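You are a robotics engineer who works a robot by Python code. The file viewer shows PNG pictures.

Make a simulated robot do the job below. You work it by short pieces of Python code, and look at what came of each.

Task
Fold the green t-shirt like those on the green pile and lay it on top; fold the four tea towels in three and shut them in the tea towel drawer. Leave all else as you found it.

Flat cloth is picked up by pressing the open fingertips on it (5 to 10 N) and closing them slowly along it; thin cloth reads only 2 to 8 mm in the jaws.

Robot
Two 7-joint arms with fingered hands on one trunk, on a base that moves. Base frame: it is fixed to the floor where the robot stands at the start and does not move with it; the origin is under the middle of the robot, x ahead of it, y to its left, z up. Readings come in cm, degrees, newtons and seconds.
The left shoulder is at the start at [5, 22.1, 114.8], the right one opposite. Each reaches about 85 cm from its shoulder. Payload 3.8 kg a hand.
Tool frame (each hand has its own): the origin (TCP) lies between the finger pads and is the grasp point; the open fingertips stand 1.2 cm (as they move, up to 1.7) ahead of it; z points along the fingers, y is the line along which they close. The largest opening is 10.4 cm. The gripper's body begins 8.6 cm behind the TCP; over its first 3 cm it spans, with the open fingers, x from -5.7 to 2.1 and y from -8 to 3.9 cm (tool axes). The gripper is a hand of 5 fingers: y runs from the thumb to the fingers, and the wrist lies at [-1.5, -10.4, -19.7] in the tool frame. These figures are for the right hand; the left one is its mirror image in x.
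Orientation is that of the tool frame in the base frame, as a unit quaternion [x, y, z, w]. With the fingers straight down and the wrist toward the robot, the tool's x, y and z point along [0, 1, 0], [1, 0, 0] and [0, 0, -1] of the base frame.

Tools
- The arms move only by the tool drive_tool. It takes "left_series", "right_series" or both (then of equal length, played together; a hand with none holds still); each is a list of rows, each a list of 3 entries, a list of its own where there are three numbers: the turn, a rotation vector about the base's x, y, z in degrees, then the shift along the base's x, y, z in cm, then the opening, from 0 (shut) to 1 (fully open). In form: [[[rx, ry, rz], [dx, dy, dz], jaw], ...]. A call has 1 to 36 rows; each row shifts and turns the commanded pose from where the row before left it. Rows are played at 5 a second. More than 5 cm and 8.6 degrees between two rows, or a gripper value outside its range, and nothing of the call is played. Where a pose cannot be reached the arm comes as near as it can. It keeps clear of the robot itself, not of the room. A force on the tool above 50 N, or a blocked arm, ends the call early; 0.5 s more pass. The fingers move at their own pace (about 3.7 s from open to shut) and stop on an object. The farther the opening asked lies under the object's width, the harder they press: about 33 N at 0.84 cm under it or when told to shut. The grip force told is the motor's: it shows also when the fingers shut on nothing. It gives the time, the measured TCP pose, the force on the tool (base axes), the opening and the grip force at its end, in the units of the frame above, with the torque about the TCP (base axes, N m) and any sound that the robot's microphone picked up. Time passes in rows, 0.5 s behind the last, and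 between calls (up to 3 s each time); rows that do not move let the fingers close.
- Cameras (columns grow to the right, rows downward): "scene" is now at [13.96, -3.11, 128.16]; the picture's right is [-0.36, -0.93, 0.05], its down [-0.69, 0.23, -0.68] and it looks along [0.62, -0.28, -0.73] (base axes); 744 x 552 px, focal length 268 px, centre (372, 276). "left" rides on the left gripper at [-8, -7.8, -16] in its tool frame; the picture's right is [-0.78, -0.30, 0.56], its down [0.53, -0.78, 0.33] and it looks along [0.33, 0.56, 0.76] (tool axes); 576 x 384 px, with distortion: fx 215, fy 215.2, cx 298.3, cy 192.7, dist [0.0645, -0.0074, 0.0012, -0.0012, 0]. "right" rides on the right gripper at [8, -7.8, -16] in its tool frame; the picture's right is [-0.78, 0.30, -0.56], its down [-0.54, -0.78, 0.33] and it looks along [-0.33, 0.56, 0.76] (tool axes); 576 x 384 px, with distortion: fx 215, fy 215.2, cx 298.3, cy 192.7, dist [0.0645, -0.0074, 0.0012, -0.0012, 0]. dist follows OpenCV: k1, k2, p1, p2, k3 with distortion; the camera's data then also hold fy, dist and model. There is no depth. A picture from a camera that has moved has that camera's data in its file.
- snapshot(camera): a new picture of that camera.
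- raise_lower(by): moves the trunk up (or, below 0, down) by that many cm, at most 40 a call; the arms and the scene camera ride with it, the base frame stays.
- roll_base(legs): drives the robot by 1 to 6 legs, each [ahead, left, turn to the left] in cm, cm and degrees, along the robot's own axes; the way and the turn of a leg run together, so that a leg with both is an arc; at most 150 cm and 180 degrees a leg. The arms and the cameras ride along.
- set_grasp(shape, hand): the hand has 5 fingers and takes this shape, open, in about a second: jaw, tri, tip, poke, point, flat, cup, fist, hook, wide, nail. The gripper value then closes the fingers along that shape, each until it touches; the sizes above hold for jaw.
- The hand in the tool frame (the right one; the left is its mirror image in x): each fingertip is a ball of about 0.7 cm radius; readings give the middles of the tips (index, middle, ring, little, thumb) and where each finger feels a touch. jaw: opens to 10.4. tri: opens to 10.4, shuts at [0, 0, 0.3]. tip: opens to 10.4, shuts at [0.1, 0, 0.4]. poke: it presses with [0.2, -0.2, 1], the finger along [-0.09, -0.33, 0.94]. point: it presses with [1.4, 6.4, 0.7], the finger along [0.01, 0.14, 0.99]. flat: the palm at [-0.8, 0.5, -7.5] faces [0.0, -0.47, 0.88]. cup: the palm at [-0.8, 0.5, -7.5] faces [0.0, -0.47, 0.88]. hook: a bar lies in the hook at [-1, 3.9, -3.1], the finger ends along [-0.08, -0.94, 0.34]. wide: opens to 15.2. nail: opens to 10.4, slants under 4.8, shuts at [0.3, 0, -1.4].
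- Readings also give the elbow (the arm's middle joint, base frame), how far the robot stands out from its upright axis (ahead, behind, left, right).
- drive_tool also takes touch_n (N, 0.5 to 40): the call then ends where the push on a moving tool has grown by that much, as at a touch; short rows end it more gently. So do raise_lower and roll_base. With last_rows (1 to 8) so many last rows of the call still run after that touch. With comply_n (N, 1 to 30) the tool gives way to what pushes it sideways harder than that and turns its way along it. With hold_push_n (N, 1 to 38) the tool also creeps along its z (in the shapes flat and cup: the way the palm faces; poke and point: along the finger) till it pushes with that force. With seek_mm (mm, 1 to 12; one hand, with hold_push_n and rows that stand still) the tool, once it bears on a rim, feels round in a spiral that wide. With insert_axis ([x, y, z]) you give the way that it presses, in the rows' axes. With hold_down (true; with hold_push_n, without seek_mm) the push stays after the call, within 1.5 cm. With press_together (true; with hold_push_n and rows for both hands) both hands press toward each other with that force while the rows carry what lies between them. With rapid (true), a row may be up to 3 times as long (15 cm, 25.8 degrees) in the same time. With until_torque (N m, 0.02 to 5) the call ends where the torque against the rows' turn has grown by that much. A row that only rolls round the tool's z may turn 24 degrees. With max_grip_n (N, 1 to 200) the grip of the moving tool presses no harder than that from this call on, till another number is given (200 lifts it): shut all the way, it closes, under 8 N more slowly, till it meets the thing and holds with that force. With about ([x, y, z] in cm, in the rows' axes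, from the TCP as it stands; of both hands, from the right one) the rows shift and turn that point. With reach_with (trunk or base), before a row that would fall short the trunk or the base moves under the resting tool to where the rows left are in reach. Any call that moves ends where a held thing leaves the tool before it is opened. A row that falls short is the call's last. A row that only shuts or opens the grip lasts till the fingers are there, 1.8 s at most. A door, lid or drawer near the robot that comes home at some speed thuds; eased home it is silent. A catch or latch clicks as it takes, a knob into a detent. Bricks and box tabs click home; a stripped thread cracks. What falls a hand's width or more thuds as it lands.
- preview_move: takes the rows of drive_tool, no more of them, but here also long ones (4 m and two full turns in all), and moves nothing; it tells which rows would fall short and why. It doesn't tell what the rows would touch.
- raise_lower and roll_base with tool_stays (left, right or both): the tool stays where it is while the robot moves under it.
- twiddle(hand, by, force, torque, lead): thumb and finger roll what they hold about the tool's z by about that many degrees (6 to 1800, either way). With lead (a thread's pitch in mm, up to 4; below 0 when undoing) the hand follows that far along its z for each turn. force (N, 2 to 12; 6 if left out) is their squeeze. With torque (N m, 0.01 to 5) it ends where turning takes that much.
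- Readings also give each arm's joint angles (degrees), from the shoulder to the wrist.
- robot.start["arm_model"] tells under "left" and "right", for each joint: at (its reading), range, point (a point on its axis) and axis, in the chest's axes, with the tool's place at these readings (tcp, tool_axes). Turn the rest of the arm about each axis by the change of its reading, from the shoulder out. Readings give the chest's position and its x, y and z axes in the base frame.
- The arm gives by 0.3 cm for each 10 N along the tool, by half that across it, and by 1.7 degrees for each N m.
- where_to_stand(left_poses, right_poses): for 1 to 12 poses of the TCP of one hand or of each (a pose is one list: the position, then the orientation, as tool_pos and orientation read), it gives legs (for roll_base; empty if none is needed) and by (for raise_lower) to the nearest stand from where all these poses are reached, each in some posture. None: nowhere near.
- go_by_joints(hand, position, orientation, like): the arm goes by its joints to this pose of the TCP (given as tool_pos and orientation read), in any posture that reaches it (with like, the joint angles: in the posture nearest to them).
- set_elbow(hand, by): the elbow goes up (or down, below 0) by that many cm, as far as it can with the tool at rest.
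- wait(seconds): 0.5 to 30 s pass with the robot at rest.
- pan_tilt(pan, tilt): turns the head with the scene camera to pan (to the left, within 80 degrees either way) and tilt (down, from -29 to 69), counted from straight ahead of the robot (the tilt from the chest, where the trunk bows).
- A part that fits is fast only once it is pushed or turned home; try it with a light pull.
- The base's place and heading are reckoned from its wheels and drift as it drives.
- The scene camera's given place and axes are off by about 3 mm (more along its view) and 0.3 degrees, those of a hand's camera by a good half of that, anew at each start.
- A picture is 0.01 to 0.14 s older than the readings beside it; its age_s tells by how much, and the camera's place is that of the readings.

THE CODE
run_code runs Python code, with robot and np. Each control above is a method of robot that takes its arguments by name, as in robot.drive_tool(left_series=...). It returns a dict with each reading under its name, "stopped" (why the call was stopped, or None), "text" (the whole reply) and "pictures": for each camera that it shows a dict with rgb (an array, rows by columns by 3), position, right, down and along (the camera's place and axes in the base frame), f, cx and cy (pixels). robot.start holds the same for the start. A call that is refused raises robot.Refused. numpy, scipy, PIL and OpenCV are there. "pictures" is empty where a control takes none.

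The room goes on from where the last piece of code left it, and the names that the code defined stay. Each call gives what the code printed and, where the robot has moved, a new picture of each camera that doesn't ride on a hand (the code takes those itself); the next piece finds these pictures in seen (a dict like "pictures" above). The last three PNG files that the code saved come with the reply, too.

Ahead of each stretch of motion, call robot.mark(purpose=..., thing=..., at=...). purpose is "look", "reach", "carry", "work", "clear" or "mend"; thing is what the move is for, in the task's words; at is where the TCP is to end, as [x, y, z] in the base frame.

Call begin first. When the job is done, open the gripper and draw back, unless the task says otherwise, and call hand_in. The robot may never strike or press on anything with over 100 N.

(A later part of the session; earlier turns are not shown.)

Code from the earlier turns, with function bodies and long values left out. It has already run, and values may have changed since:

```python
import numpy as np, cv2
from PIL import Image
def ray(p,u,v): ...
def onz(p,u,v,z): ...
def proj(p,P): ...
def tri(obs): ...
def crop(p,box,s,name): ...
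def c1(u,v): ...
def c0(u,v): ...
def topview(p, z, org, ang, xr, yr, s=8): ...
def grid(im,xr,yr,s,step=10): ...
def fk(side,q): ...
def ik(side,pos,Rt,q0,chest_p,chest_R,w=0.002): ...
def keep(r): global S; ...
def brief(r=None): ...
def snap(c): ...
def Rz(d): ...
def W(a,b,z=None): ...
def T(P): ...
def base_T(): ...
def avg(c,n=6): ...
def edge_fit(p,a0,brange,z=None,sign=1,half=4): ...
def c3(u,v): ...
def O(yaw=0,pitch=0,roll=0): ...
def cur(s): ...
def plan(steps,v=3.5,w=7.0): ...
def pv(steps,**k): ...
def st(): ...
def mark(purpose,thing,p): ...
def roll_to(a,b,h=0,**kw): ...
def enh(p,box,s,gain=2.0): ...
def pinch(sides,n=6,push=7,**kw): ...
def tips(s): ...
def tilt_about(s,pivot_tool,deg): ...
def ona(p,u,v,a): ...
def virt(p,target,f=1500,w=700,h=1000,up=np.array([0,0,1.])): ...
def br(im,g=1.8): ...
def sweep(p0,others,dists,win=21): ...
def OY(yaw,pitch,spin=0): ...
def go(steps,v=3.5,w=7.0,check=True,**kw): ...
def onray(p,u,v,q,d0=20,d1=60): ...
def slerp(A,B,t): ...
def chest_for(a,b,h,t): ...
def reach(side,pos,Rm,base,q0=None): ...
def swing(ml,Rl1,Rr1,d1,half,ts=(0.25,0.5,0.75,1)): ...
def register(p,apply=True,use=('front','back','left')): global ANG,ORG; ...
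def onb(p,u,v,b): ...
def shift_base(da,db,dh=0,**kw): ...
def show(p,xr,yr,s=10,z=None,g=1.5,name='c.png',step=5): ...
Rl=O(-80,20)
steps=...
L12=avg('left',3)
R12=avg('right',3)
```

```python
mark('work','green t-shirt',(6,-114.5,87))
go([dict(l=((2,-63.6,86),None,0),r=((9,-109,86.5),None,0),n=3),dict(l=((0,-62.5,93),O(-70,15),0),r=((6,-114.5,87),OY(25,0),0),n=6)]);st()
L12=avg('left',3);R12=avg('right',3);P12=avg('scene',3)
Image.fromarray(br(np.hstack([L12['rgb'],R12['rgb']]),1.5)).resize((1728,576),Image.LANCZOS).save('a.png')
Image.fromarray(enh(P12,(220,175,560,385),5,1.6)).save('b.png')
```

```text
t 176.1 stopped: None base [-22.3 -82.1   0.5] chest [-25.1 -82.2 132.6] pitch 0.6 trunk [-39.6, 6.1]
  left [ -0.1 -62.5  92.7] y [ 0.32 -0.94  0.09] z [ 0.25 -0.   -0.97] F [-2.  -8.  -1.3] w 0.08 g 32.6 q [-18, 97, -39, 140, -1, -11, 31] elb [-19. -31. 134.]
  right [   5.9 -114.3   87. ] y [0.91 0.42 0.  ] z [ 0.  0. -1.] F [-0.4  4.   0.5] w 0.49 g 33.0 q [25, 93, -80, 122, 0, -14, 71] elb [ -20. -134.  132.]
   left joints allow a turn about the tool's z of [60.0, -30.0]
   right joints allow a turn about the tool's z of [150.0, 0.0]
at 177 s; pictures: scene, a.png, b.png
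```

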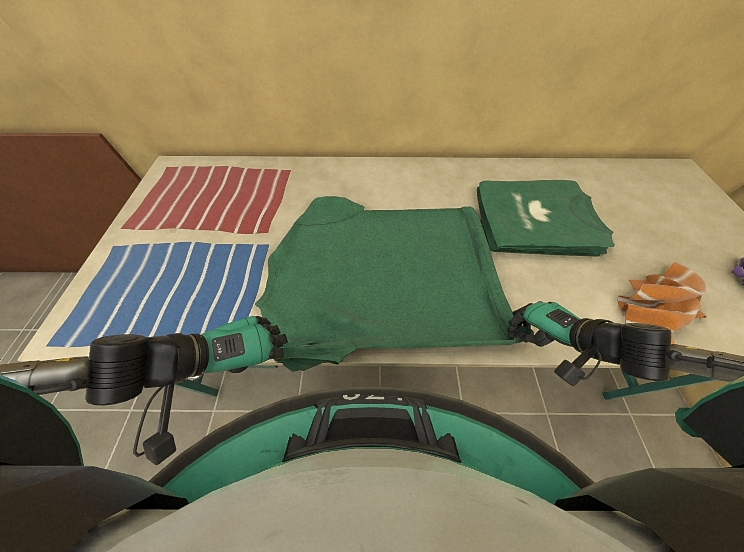

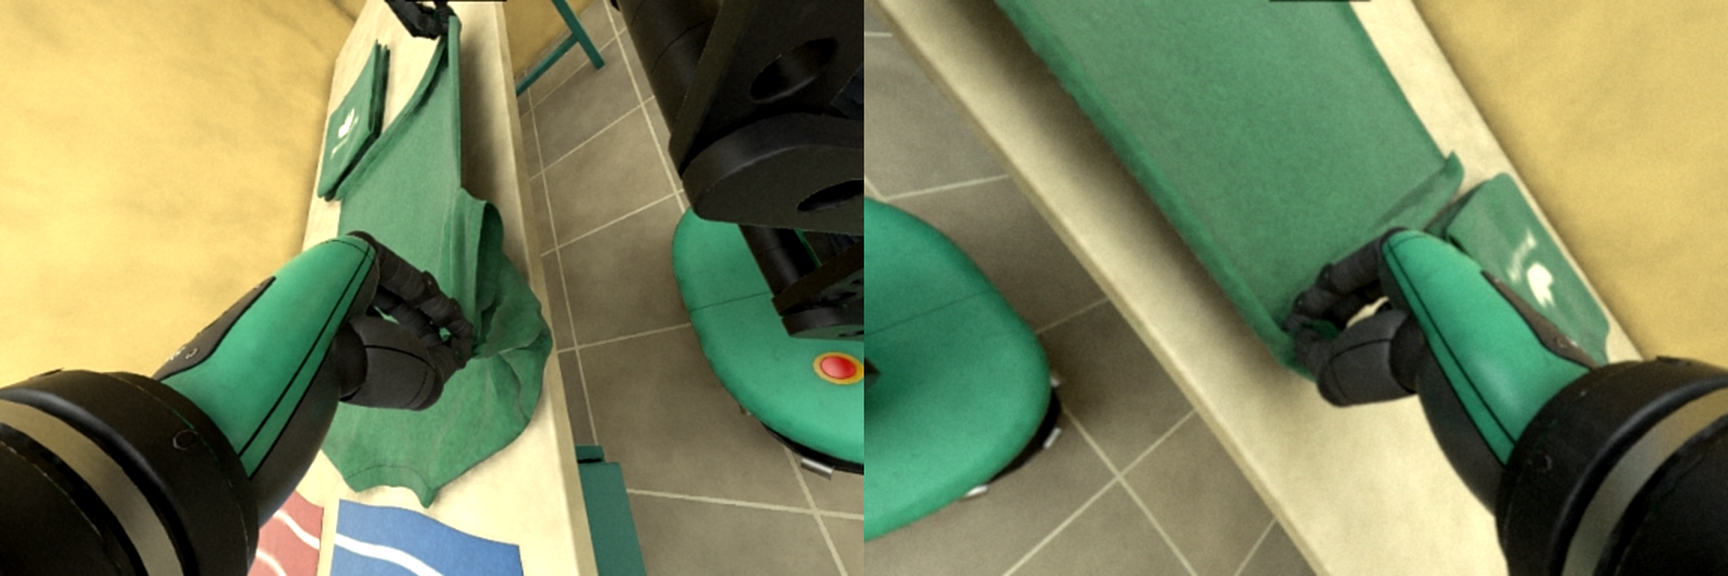

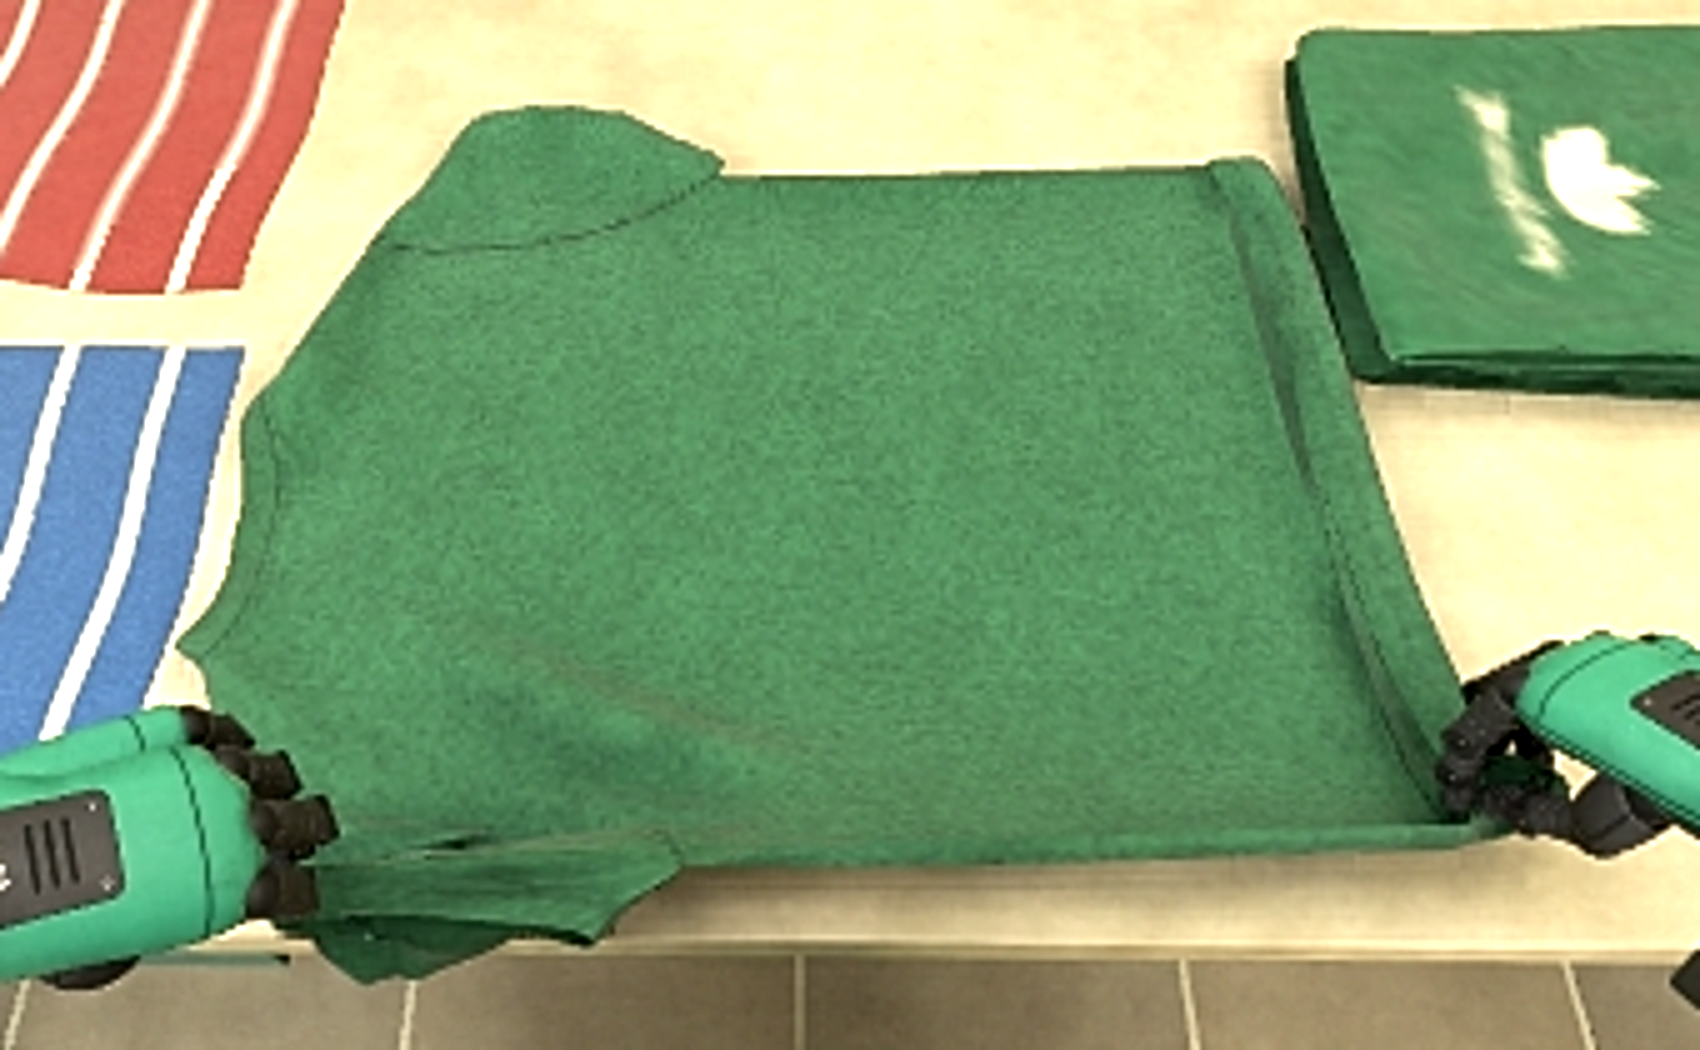

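```python
mark('mend','green t-shirt',(7,-108,84.5))
go([dict(l=((1,-59,91),O(-72,15),0),r=((7,-109.8,85.5),None,0),n=5),dict(l=((1.5,-57.5,89),O(-72,15),0),r=((7,-107.5,84.2),None,0),n=4)])
go([dict(r=(None,None,0.3),n=5),dict(r=((7,-109,91),None,0.4),n=4)]);st()
L12=avg('left',3);R12=avg('right',4);P12=avg('scene',4)
Image.fromarray(enh(R12,(100,120,360,340),5,1.7)).save('a.png')
Image.fromarray(enh(P12,(220,175,560,385),5,1.6)).save('b.png')
show(P12,(-8,62),(-125,-40),14)
```

```text
t 182.5 stopped: None base [-22.3 -82.1   0.5] chest [-25.1 -82.2 132.6] pitch 0.6 trunk [-39.6, 6.1]
  left [  1.5 -57.4  88.9] y [ 0.3  -0.95  0.08] z [ 0.26  0.   -0.97] F [ 0.  -0.3 -0.3] w 0.08 g 33.4 q [-16, 95, -42, 129, -6, 0, 33] elb [-19. -31. 133.]
  right [   6.9 -109.1   90.9] y [0.91 0.42 0.  ] z [ 0.  0. -1.] F [-0.3  0.5 -0.4] w 3.99 g 0.1 q [27, 92, -76, 132, 14, -25, 60] elb [ -19. -133.  131.]
   right joints allow a turn about the tool's z of [130.0, 0.0]
at 183 s; pictures: scene, a.png, b.png, c.png
```

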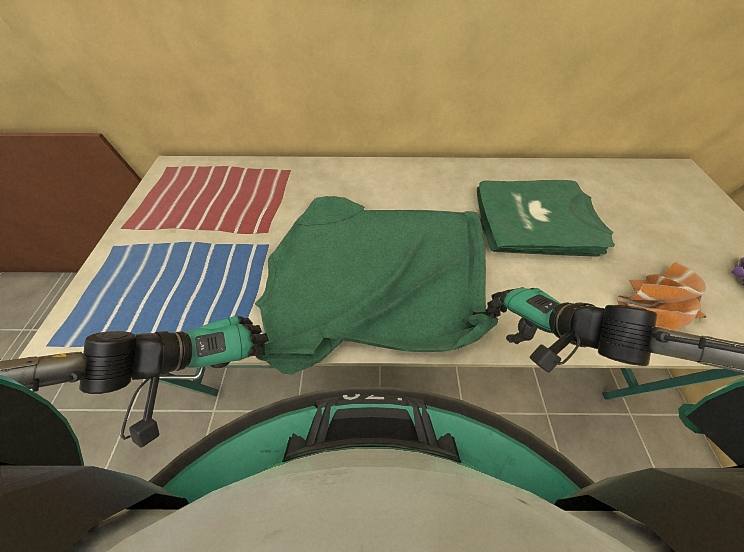

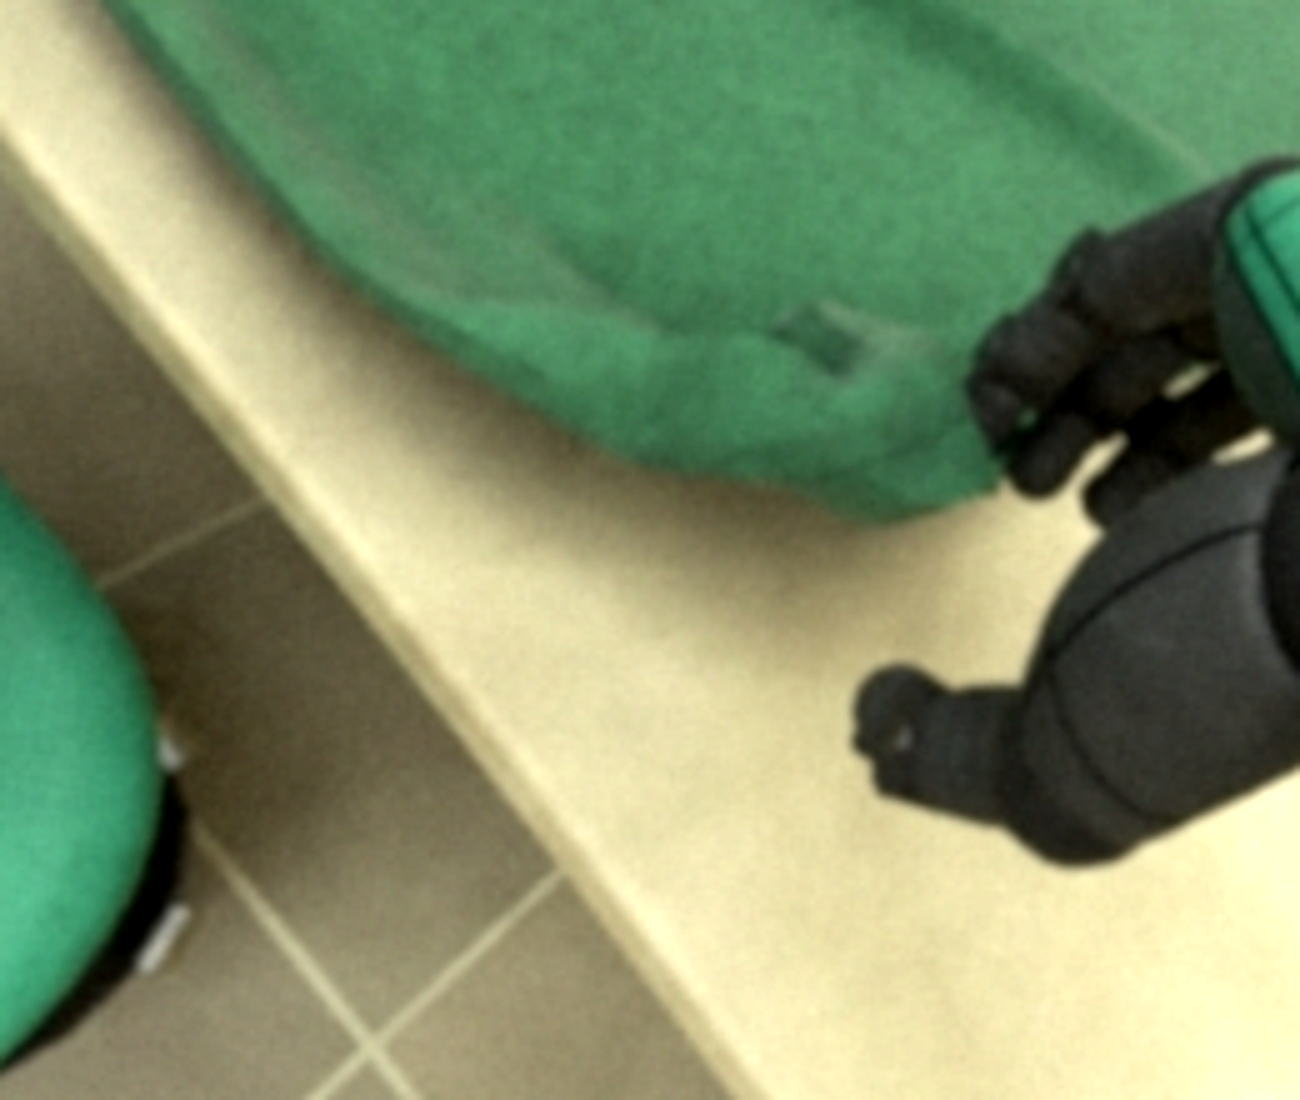

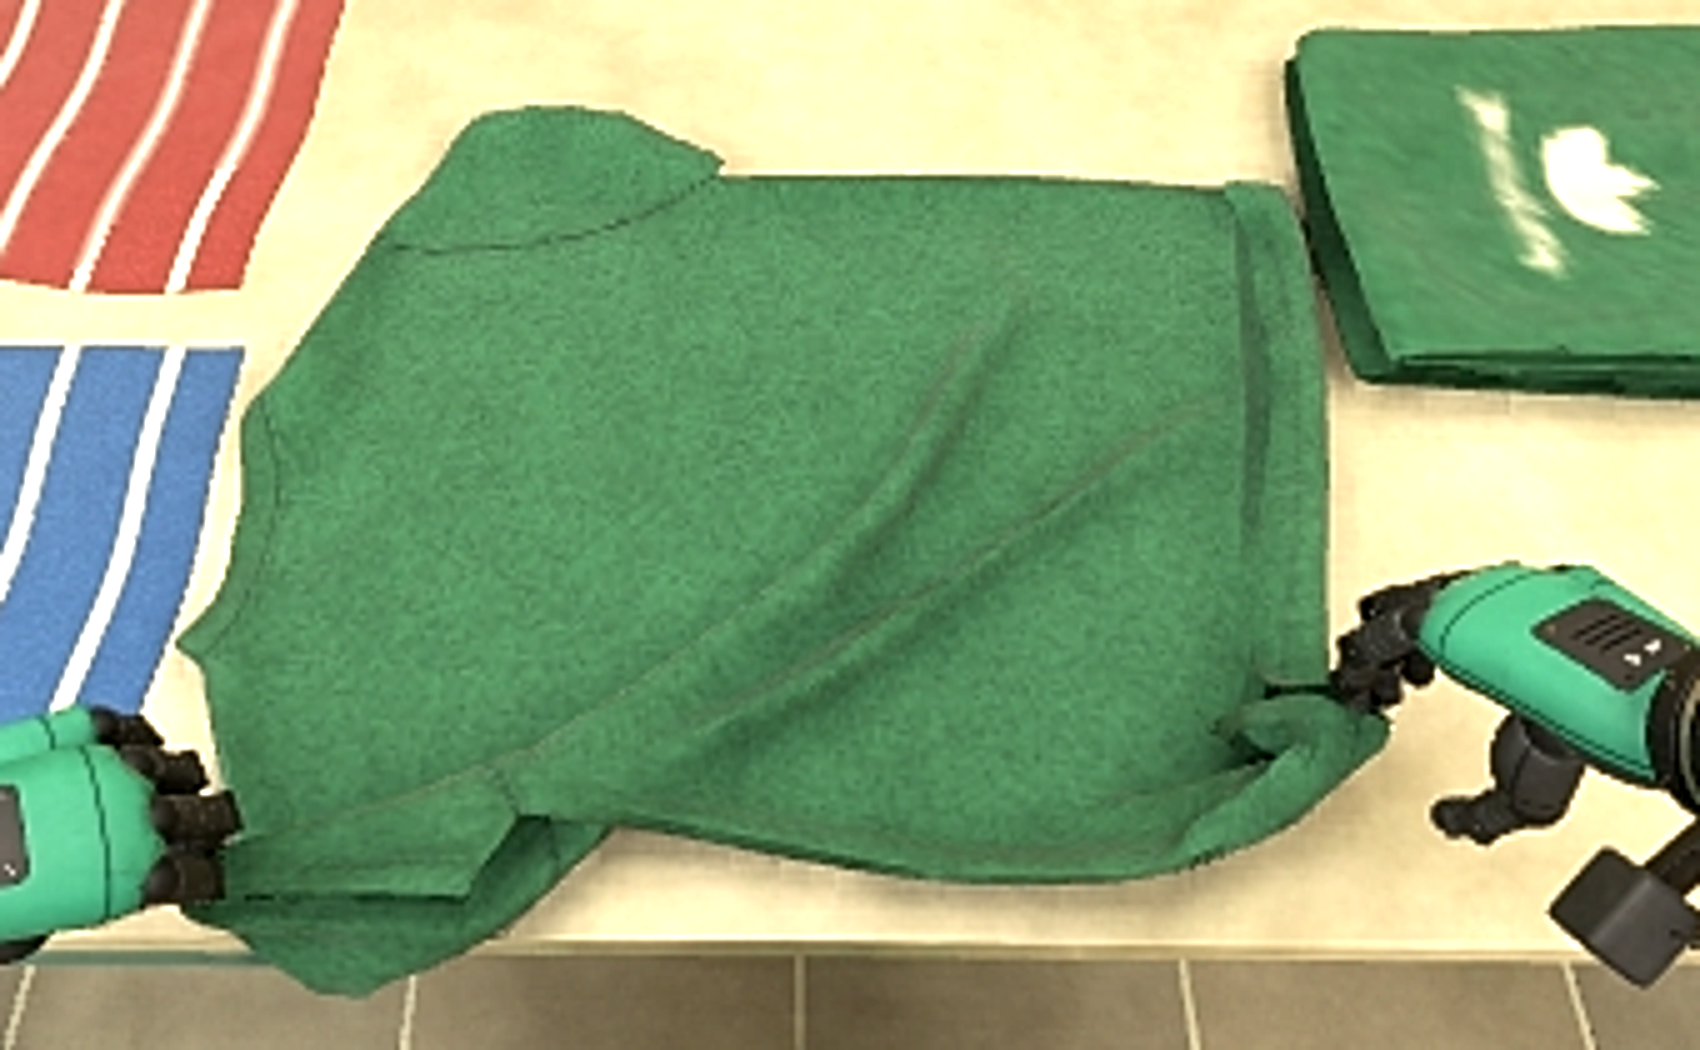

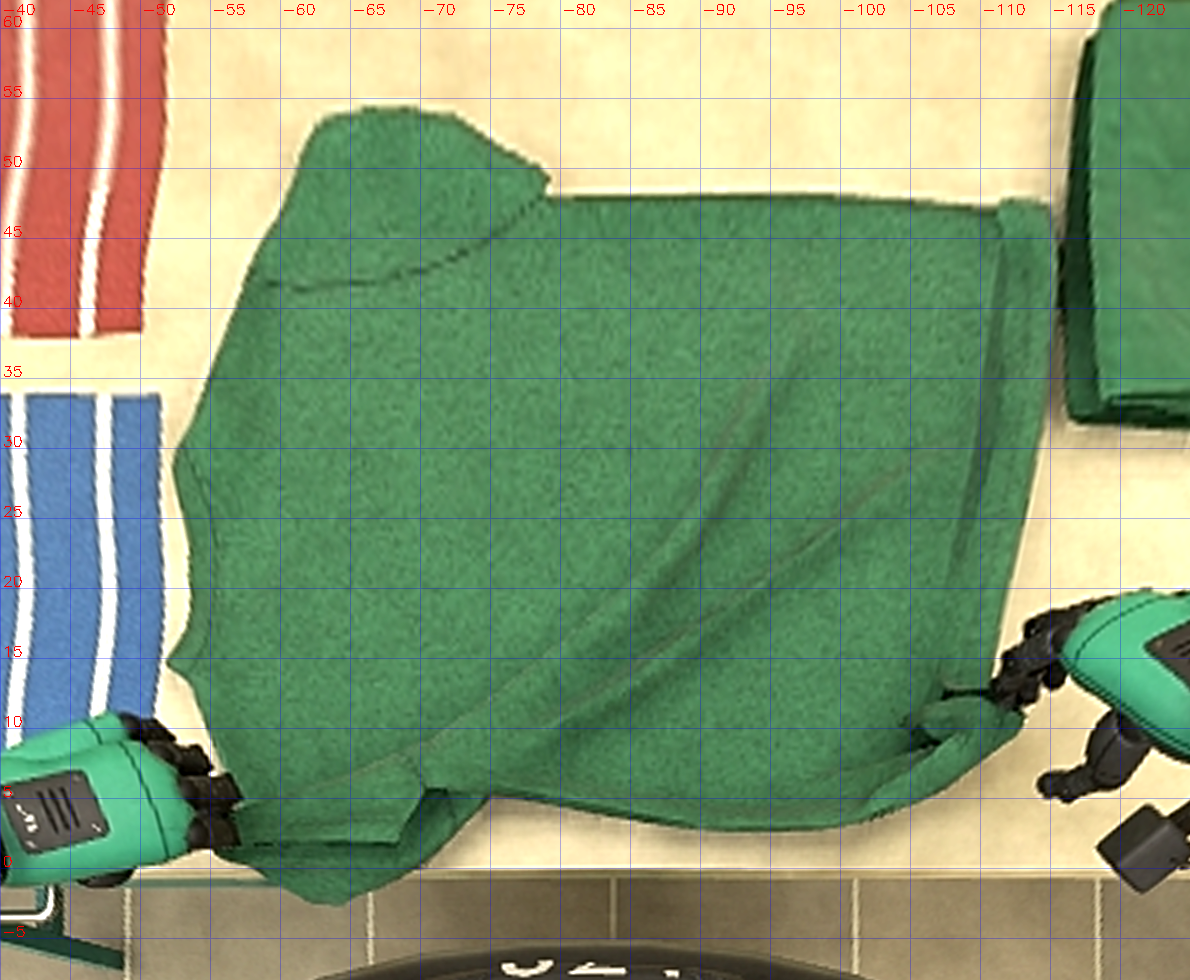

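```python
R12=avg('right',8);L12=avg('left',6);P12=avg('scene',6)
Image.fromarray(enh(R12,(240,150,360,250),10,2.6)).save('a.png')
Image.fromarray(enh(P12,(455,275,555,355),12,2.2)).save('b.png')
Image.fromarray(br(L12['rgb'],1.6)).resize((1728,1152),Image.BICUBIC).save('c.png')
print(S['right_fingertips'])
```

```text
[[0.54, 2.71, 0.4], [-1.01, 2.75, 0.41], [-2.81, 2.76, 0.01], [-4.27, 3.02, -1.22], [0.1, -2.78, 0.26]]
at 183 s; pictures: a.png, b.png, c.png
```

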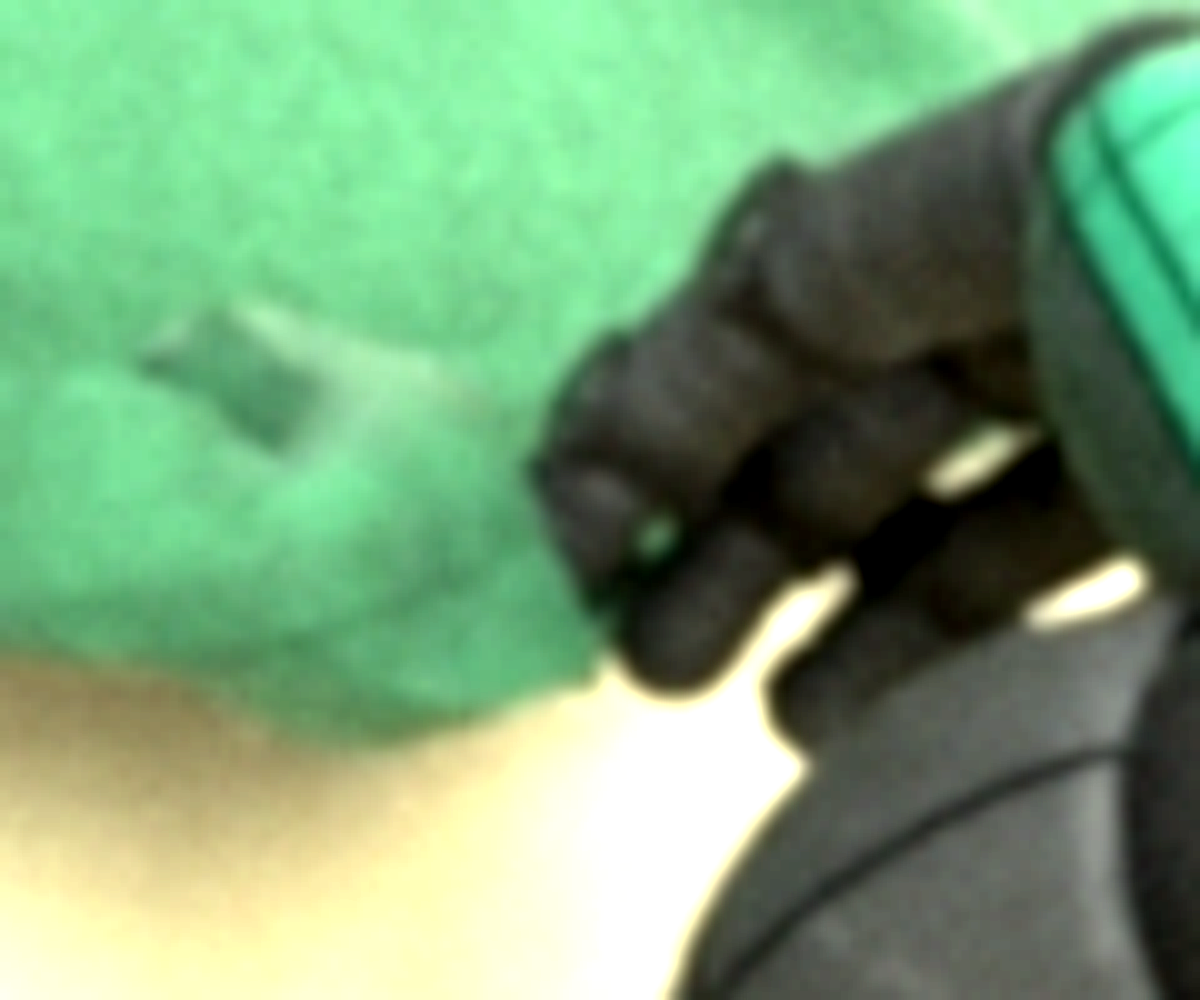

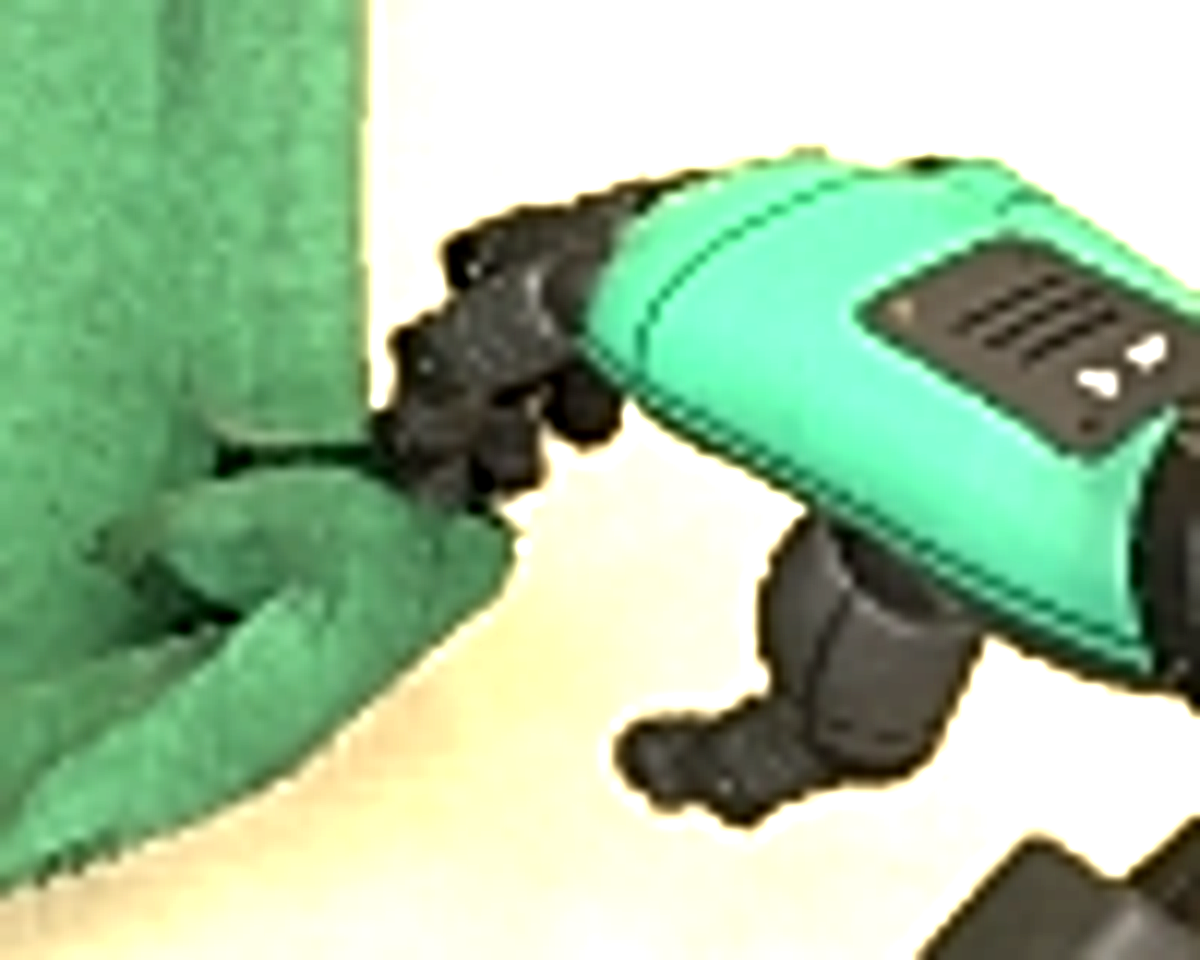

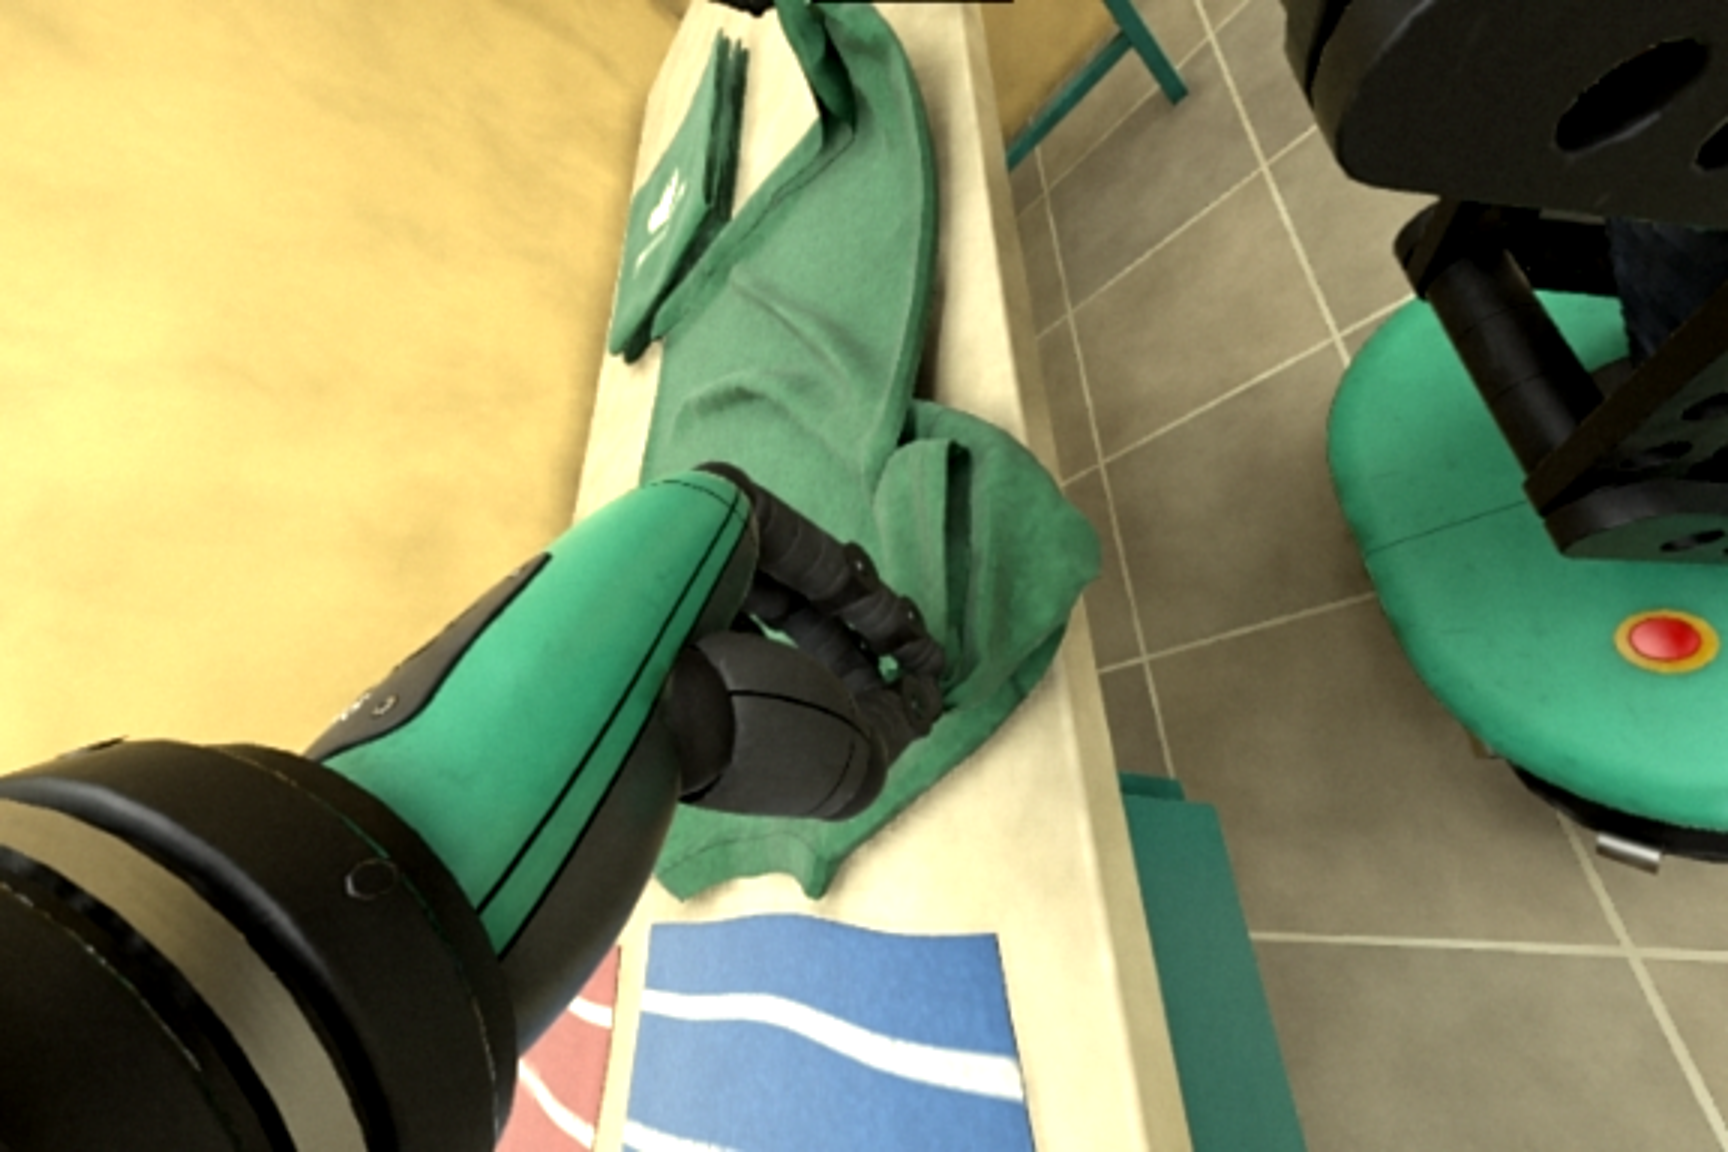

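```python
mark('mend','green t-shirt',(2,-117.5,86))
go([dict(l=((0.5,-66,91),O(-66,15),0),r=((3.5,-113.5,87.5),OY(30,0),0.5),n=6),dict(l=((0,-68,92),O(-62,15),0),r=((1.8,-117,86),OY(35,0),0.6),n=5)]);st()
R12=avg('right',4);P12=avg('scene',4)
Image.fromarray(enh(R12,(100,120,360,340),4,1.9)).save('a.png')
Image.fromarray(enh(P12,(220,175,560,385),5,1.6)).save('b.png')
```

```text
t 185.7 stopped: None base [-22.3 -82.1   0.5] chest [-25.1 -82.2 132.6] pitch 0.6 trunk [-39.6, 6.1]
  left [  0.1 -68.1  92. ] y [ 0.46 -0.88  0.12] z [ 0.26 -0.   -0.97] F [ 0.1  0.1 -0.7] w 0.08 g 33.4 q [-39, 68, -18, 142, 18, -29, -2] elb [-27. -33. 122.]
  right [   1.9 -117.    86. ] y [ 0.82  0.57 -0.  ] z [ 0. -0. -1.] F [-0.4  0.7 -0.2] w 6.22 g 0.0 q [44, 98, -104, 119, -28, -2, 87] elb [ -22. -134.  133.]
   left joints allow a turn about the tool's z of [250.0, -60.0]
   right joints allow a turn about the tool's z of [140.0, -260.0]
at 186 s; pictures: scene, a.png, b.png
```

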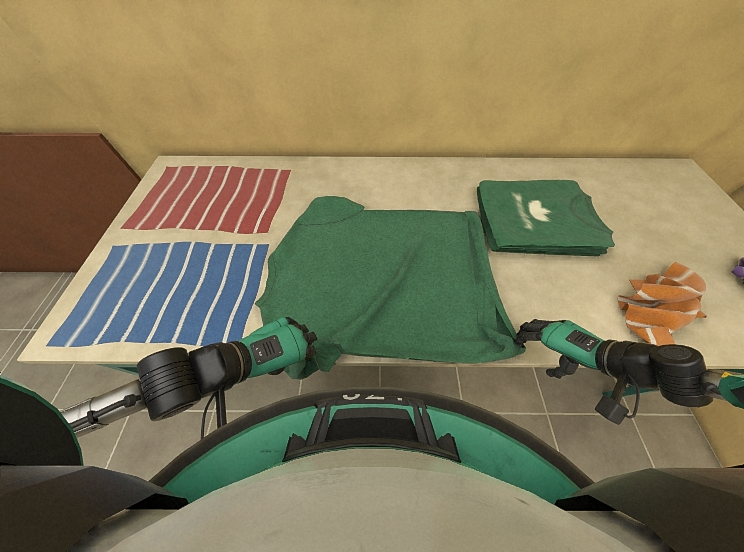

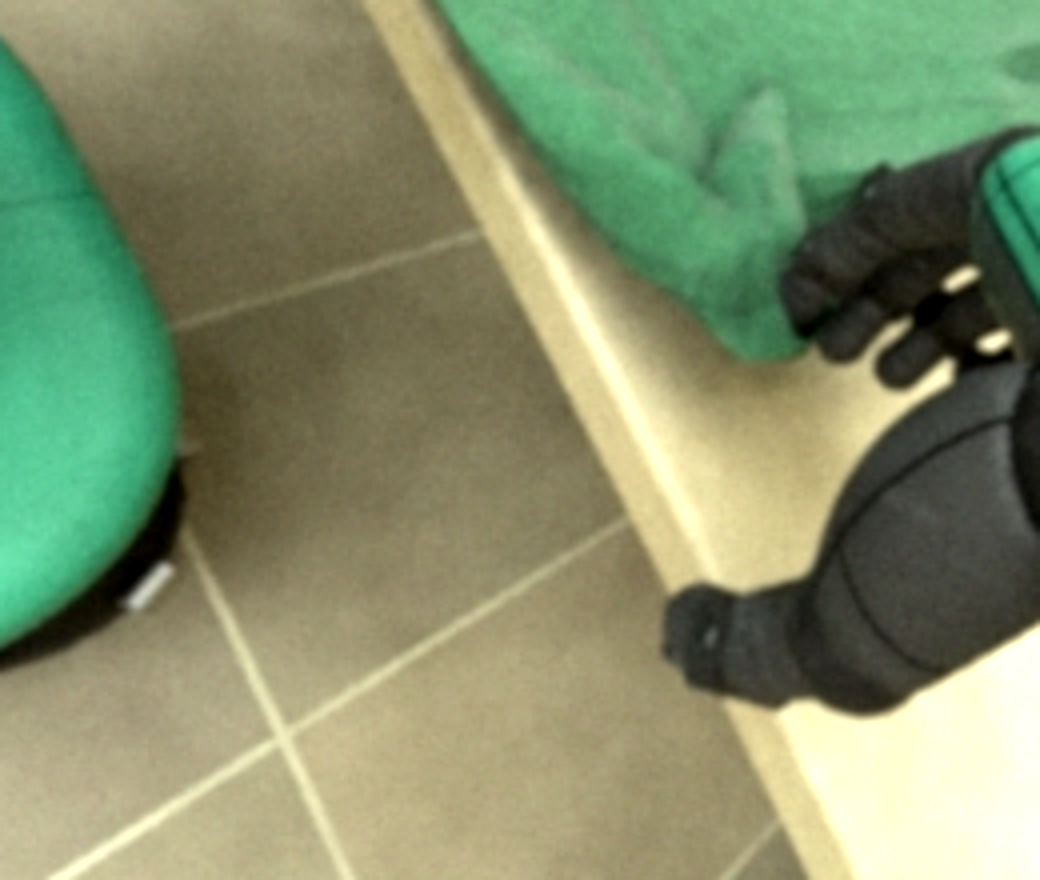

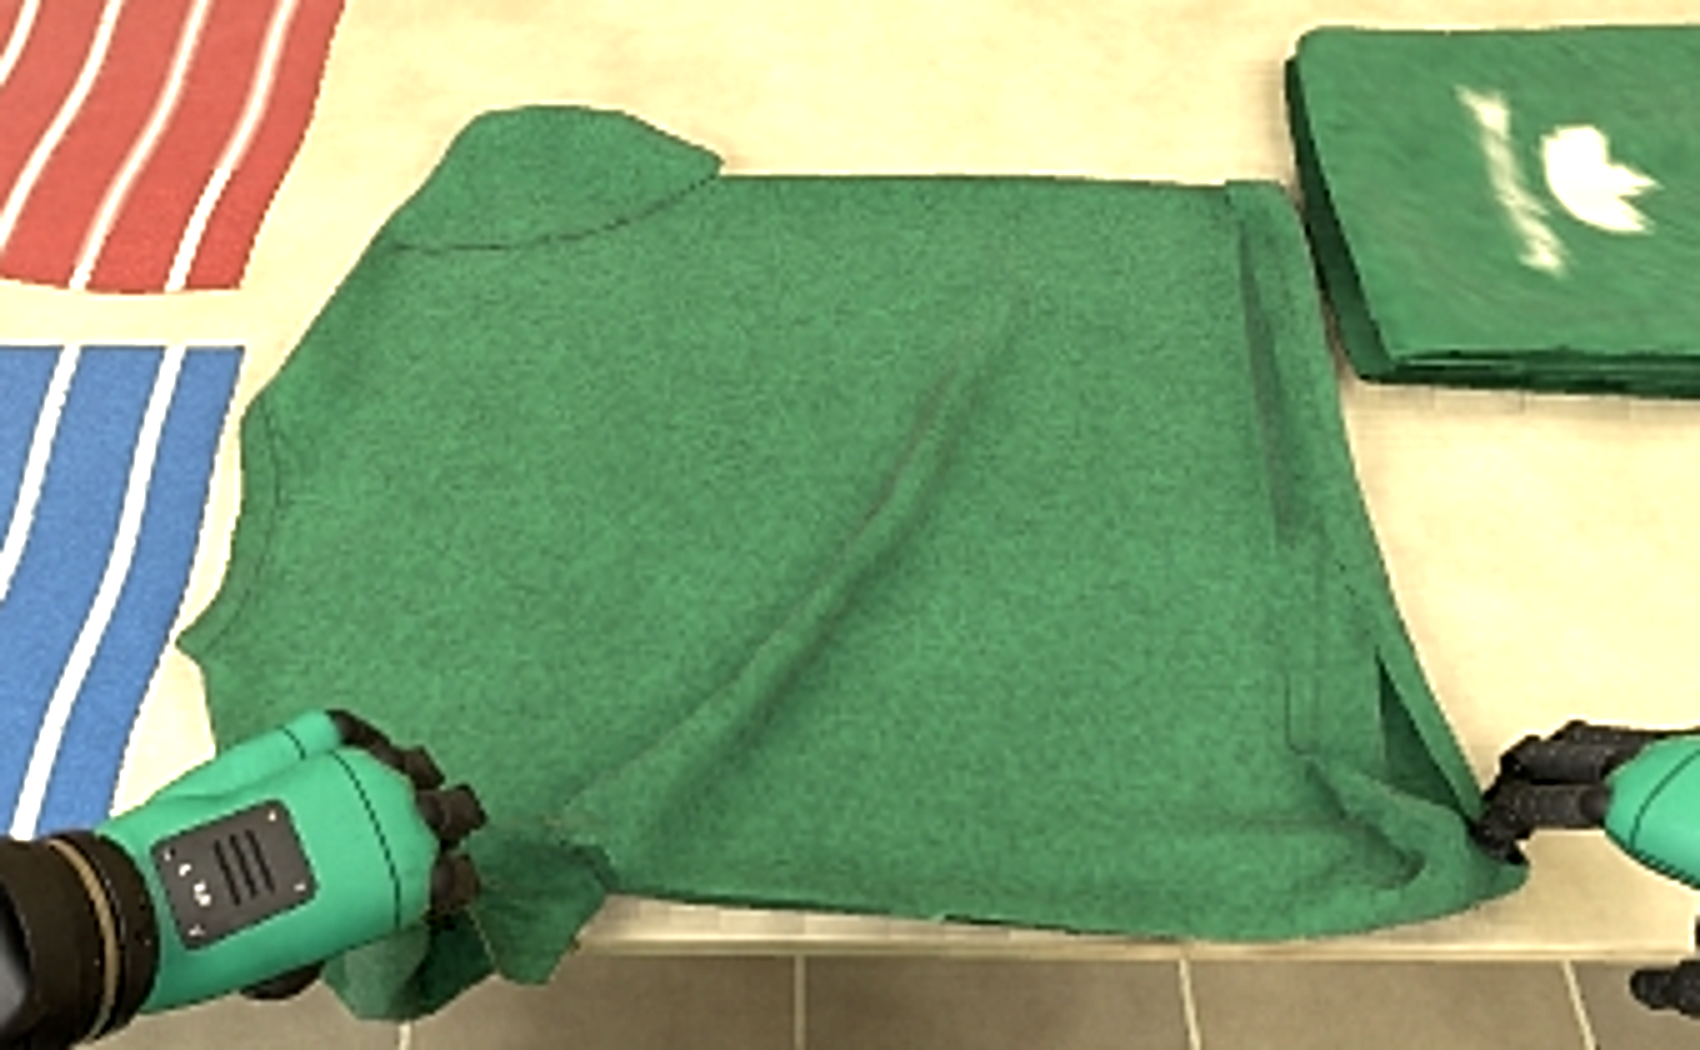

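```python
go([dict(r=((1.2,-122.5,85.2),OY(35,0),0.6),n=6)]);st()
R12=avg('right',4);P12=avg('scene',4)
Image.fromarray(enh(R12,(100,80,360,300),4,1.9)).save('a.png')
Image.fromarray(enh(P12,(220,175,560,385),5,1.6)).save('b.png')
```

```text
t 187.4 stopped: None base [-22.3 -82.1   0.5] chest [-25.1 -82.2 132.6] pitch 0.6 trunk [-39.6, 6.1]
  left [  0.1 -68.1  91.9] y [ 0.46 -0.88  0.12] z [ 0.26 -0.   -0.97] F [ 0.2  0.4 -0.7] w 0.08 g 32.8 q [-39, 68, -18, 142, 18, -29, -2] elb [-27. -33. 122.]
  right [   1.2 -122.5   85.2] y [ 0.82  0.57 -0.  ] z [ 0. -0. -1.] F [ 0.4  1.  -0.6] w 6.31 g 0.1 q [71, 102, -128, 111, -24, 9, 79] elb [ -25. -133.  132.]
   right joints allow a turn about the tool's z of [140.0, -250.0]
at 188 s; pictures: scene, a.png, b.png
```

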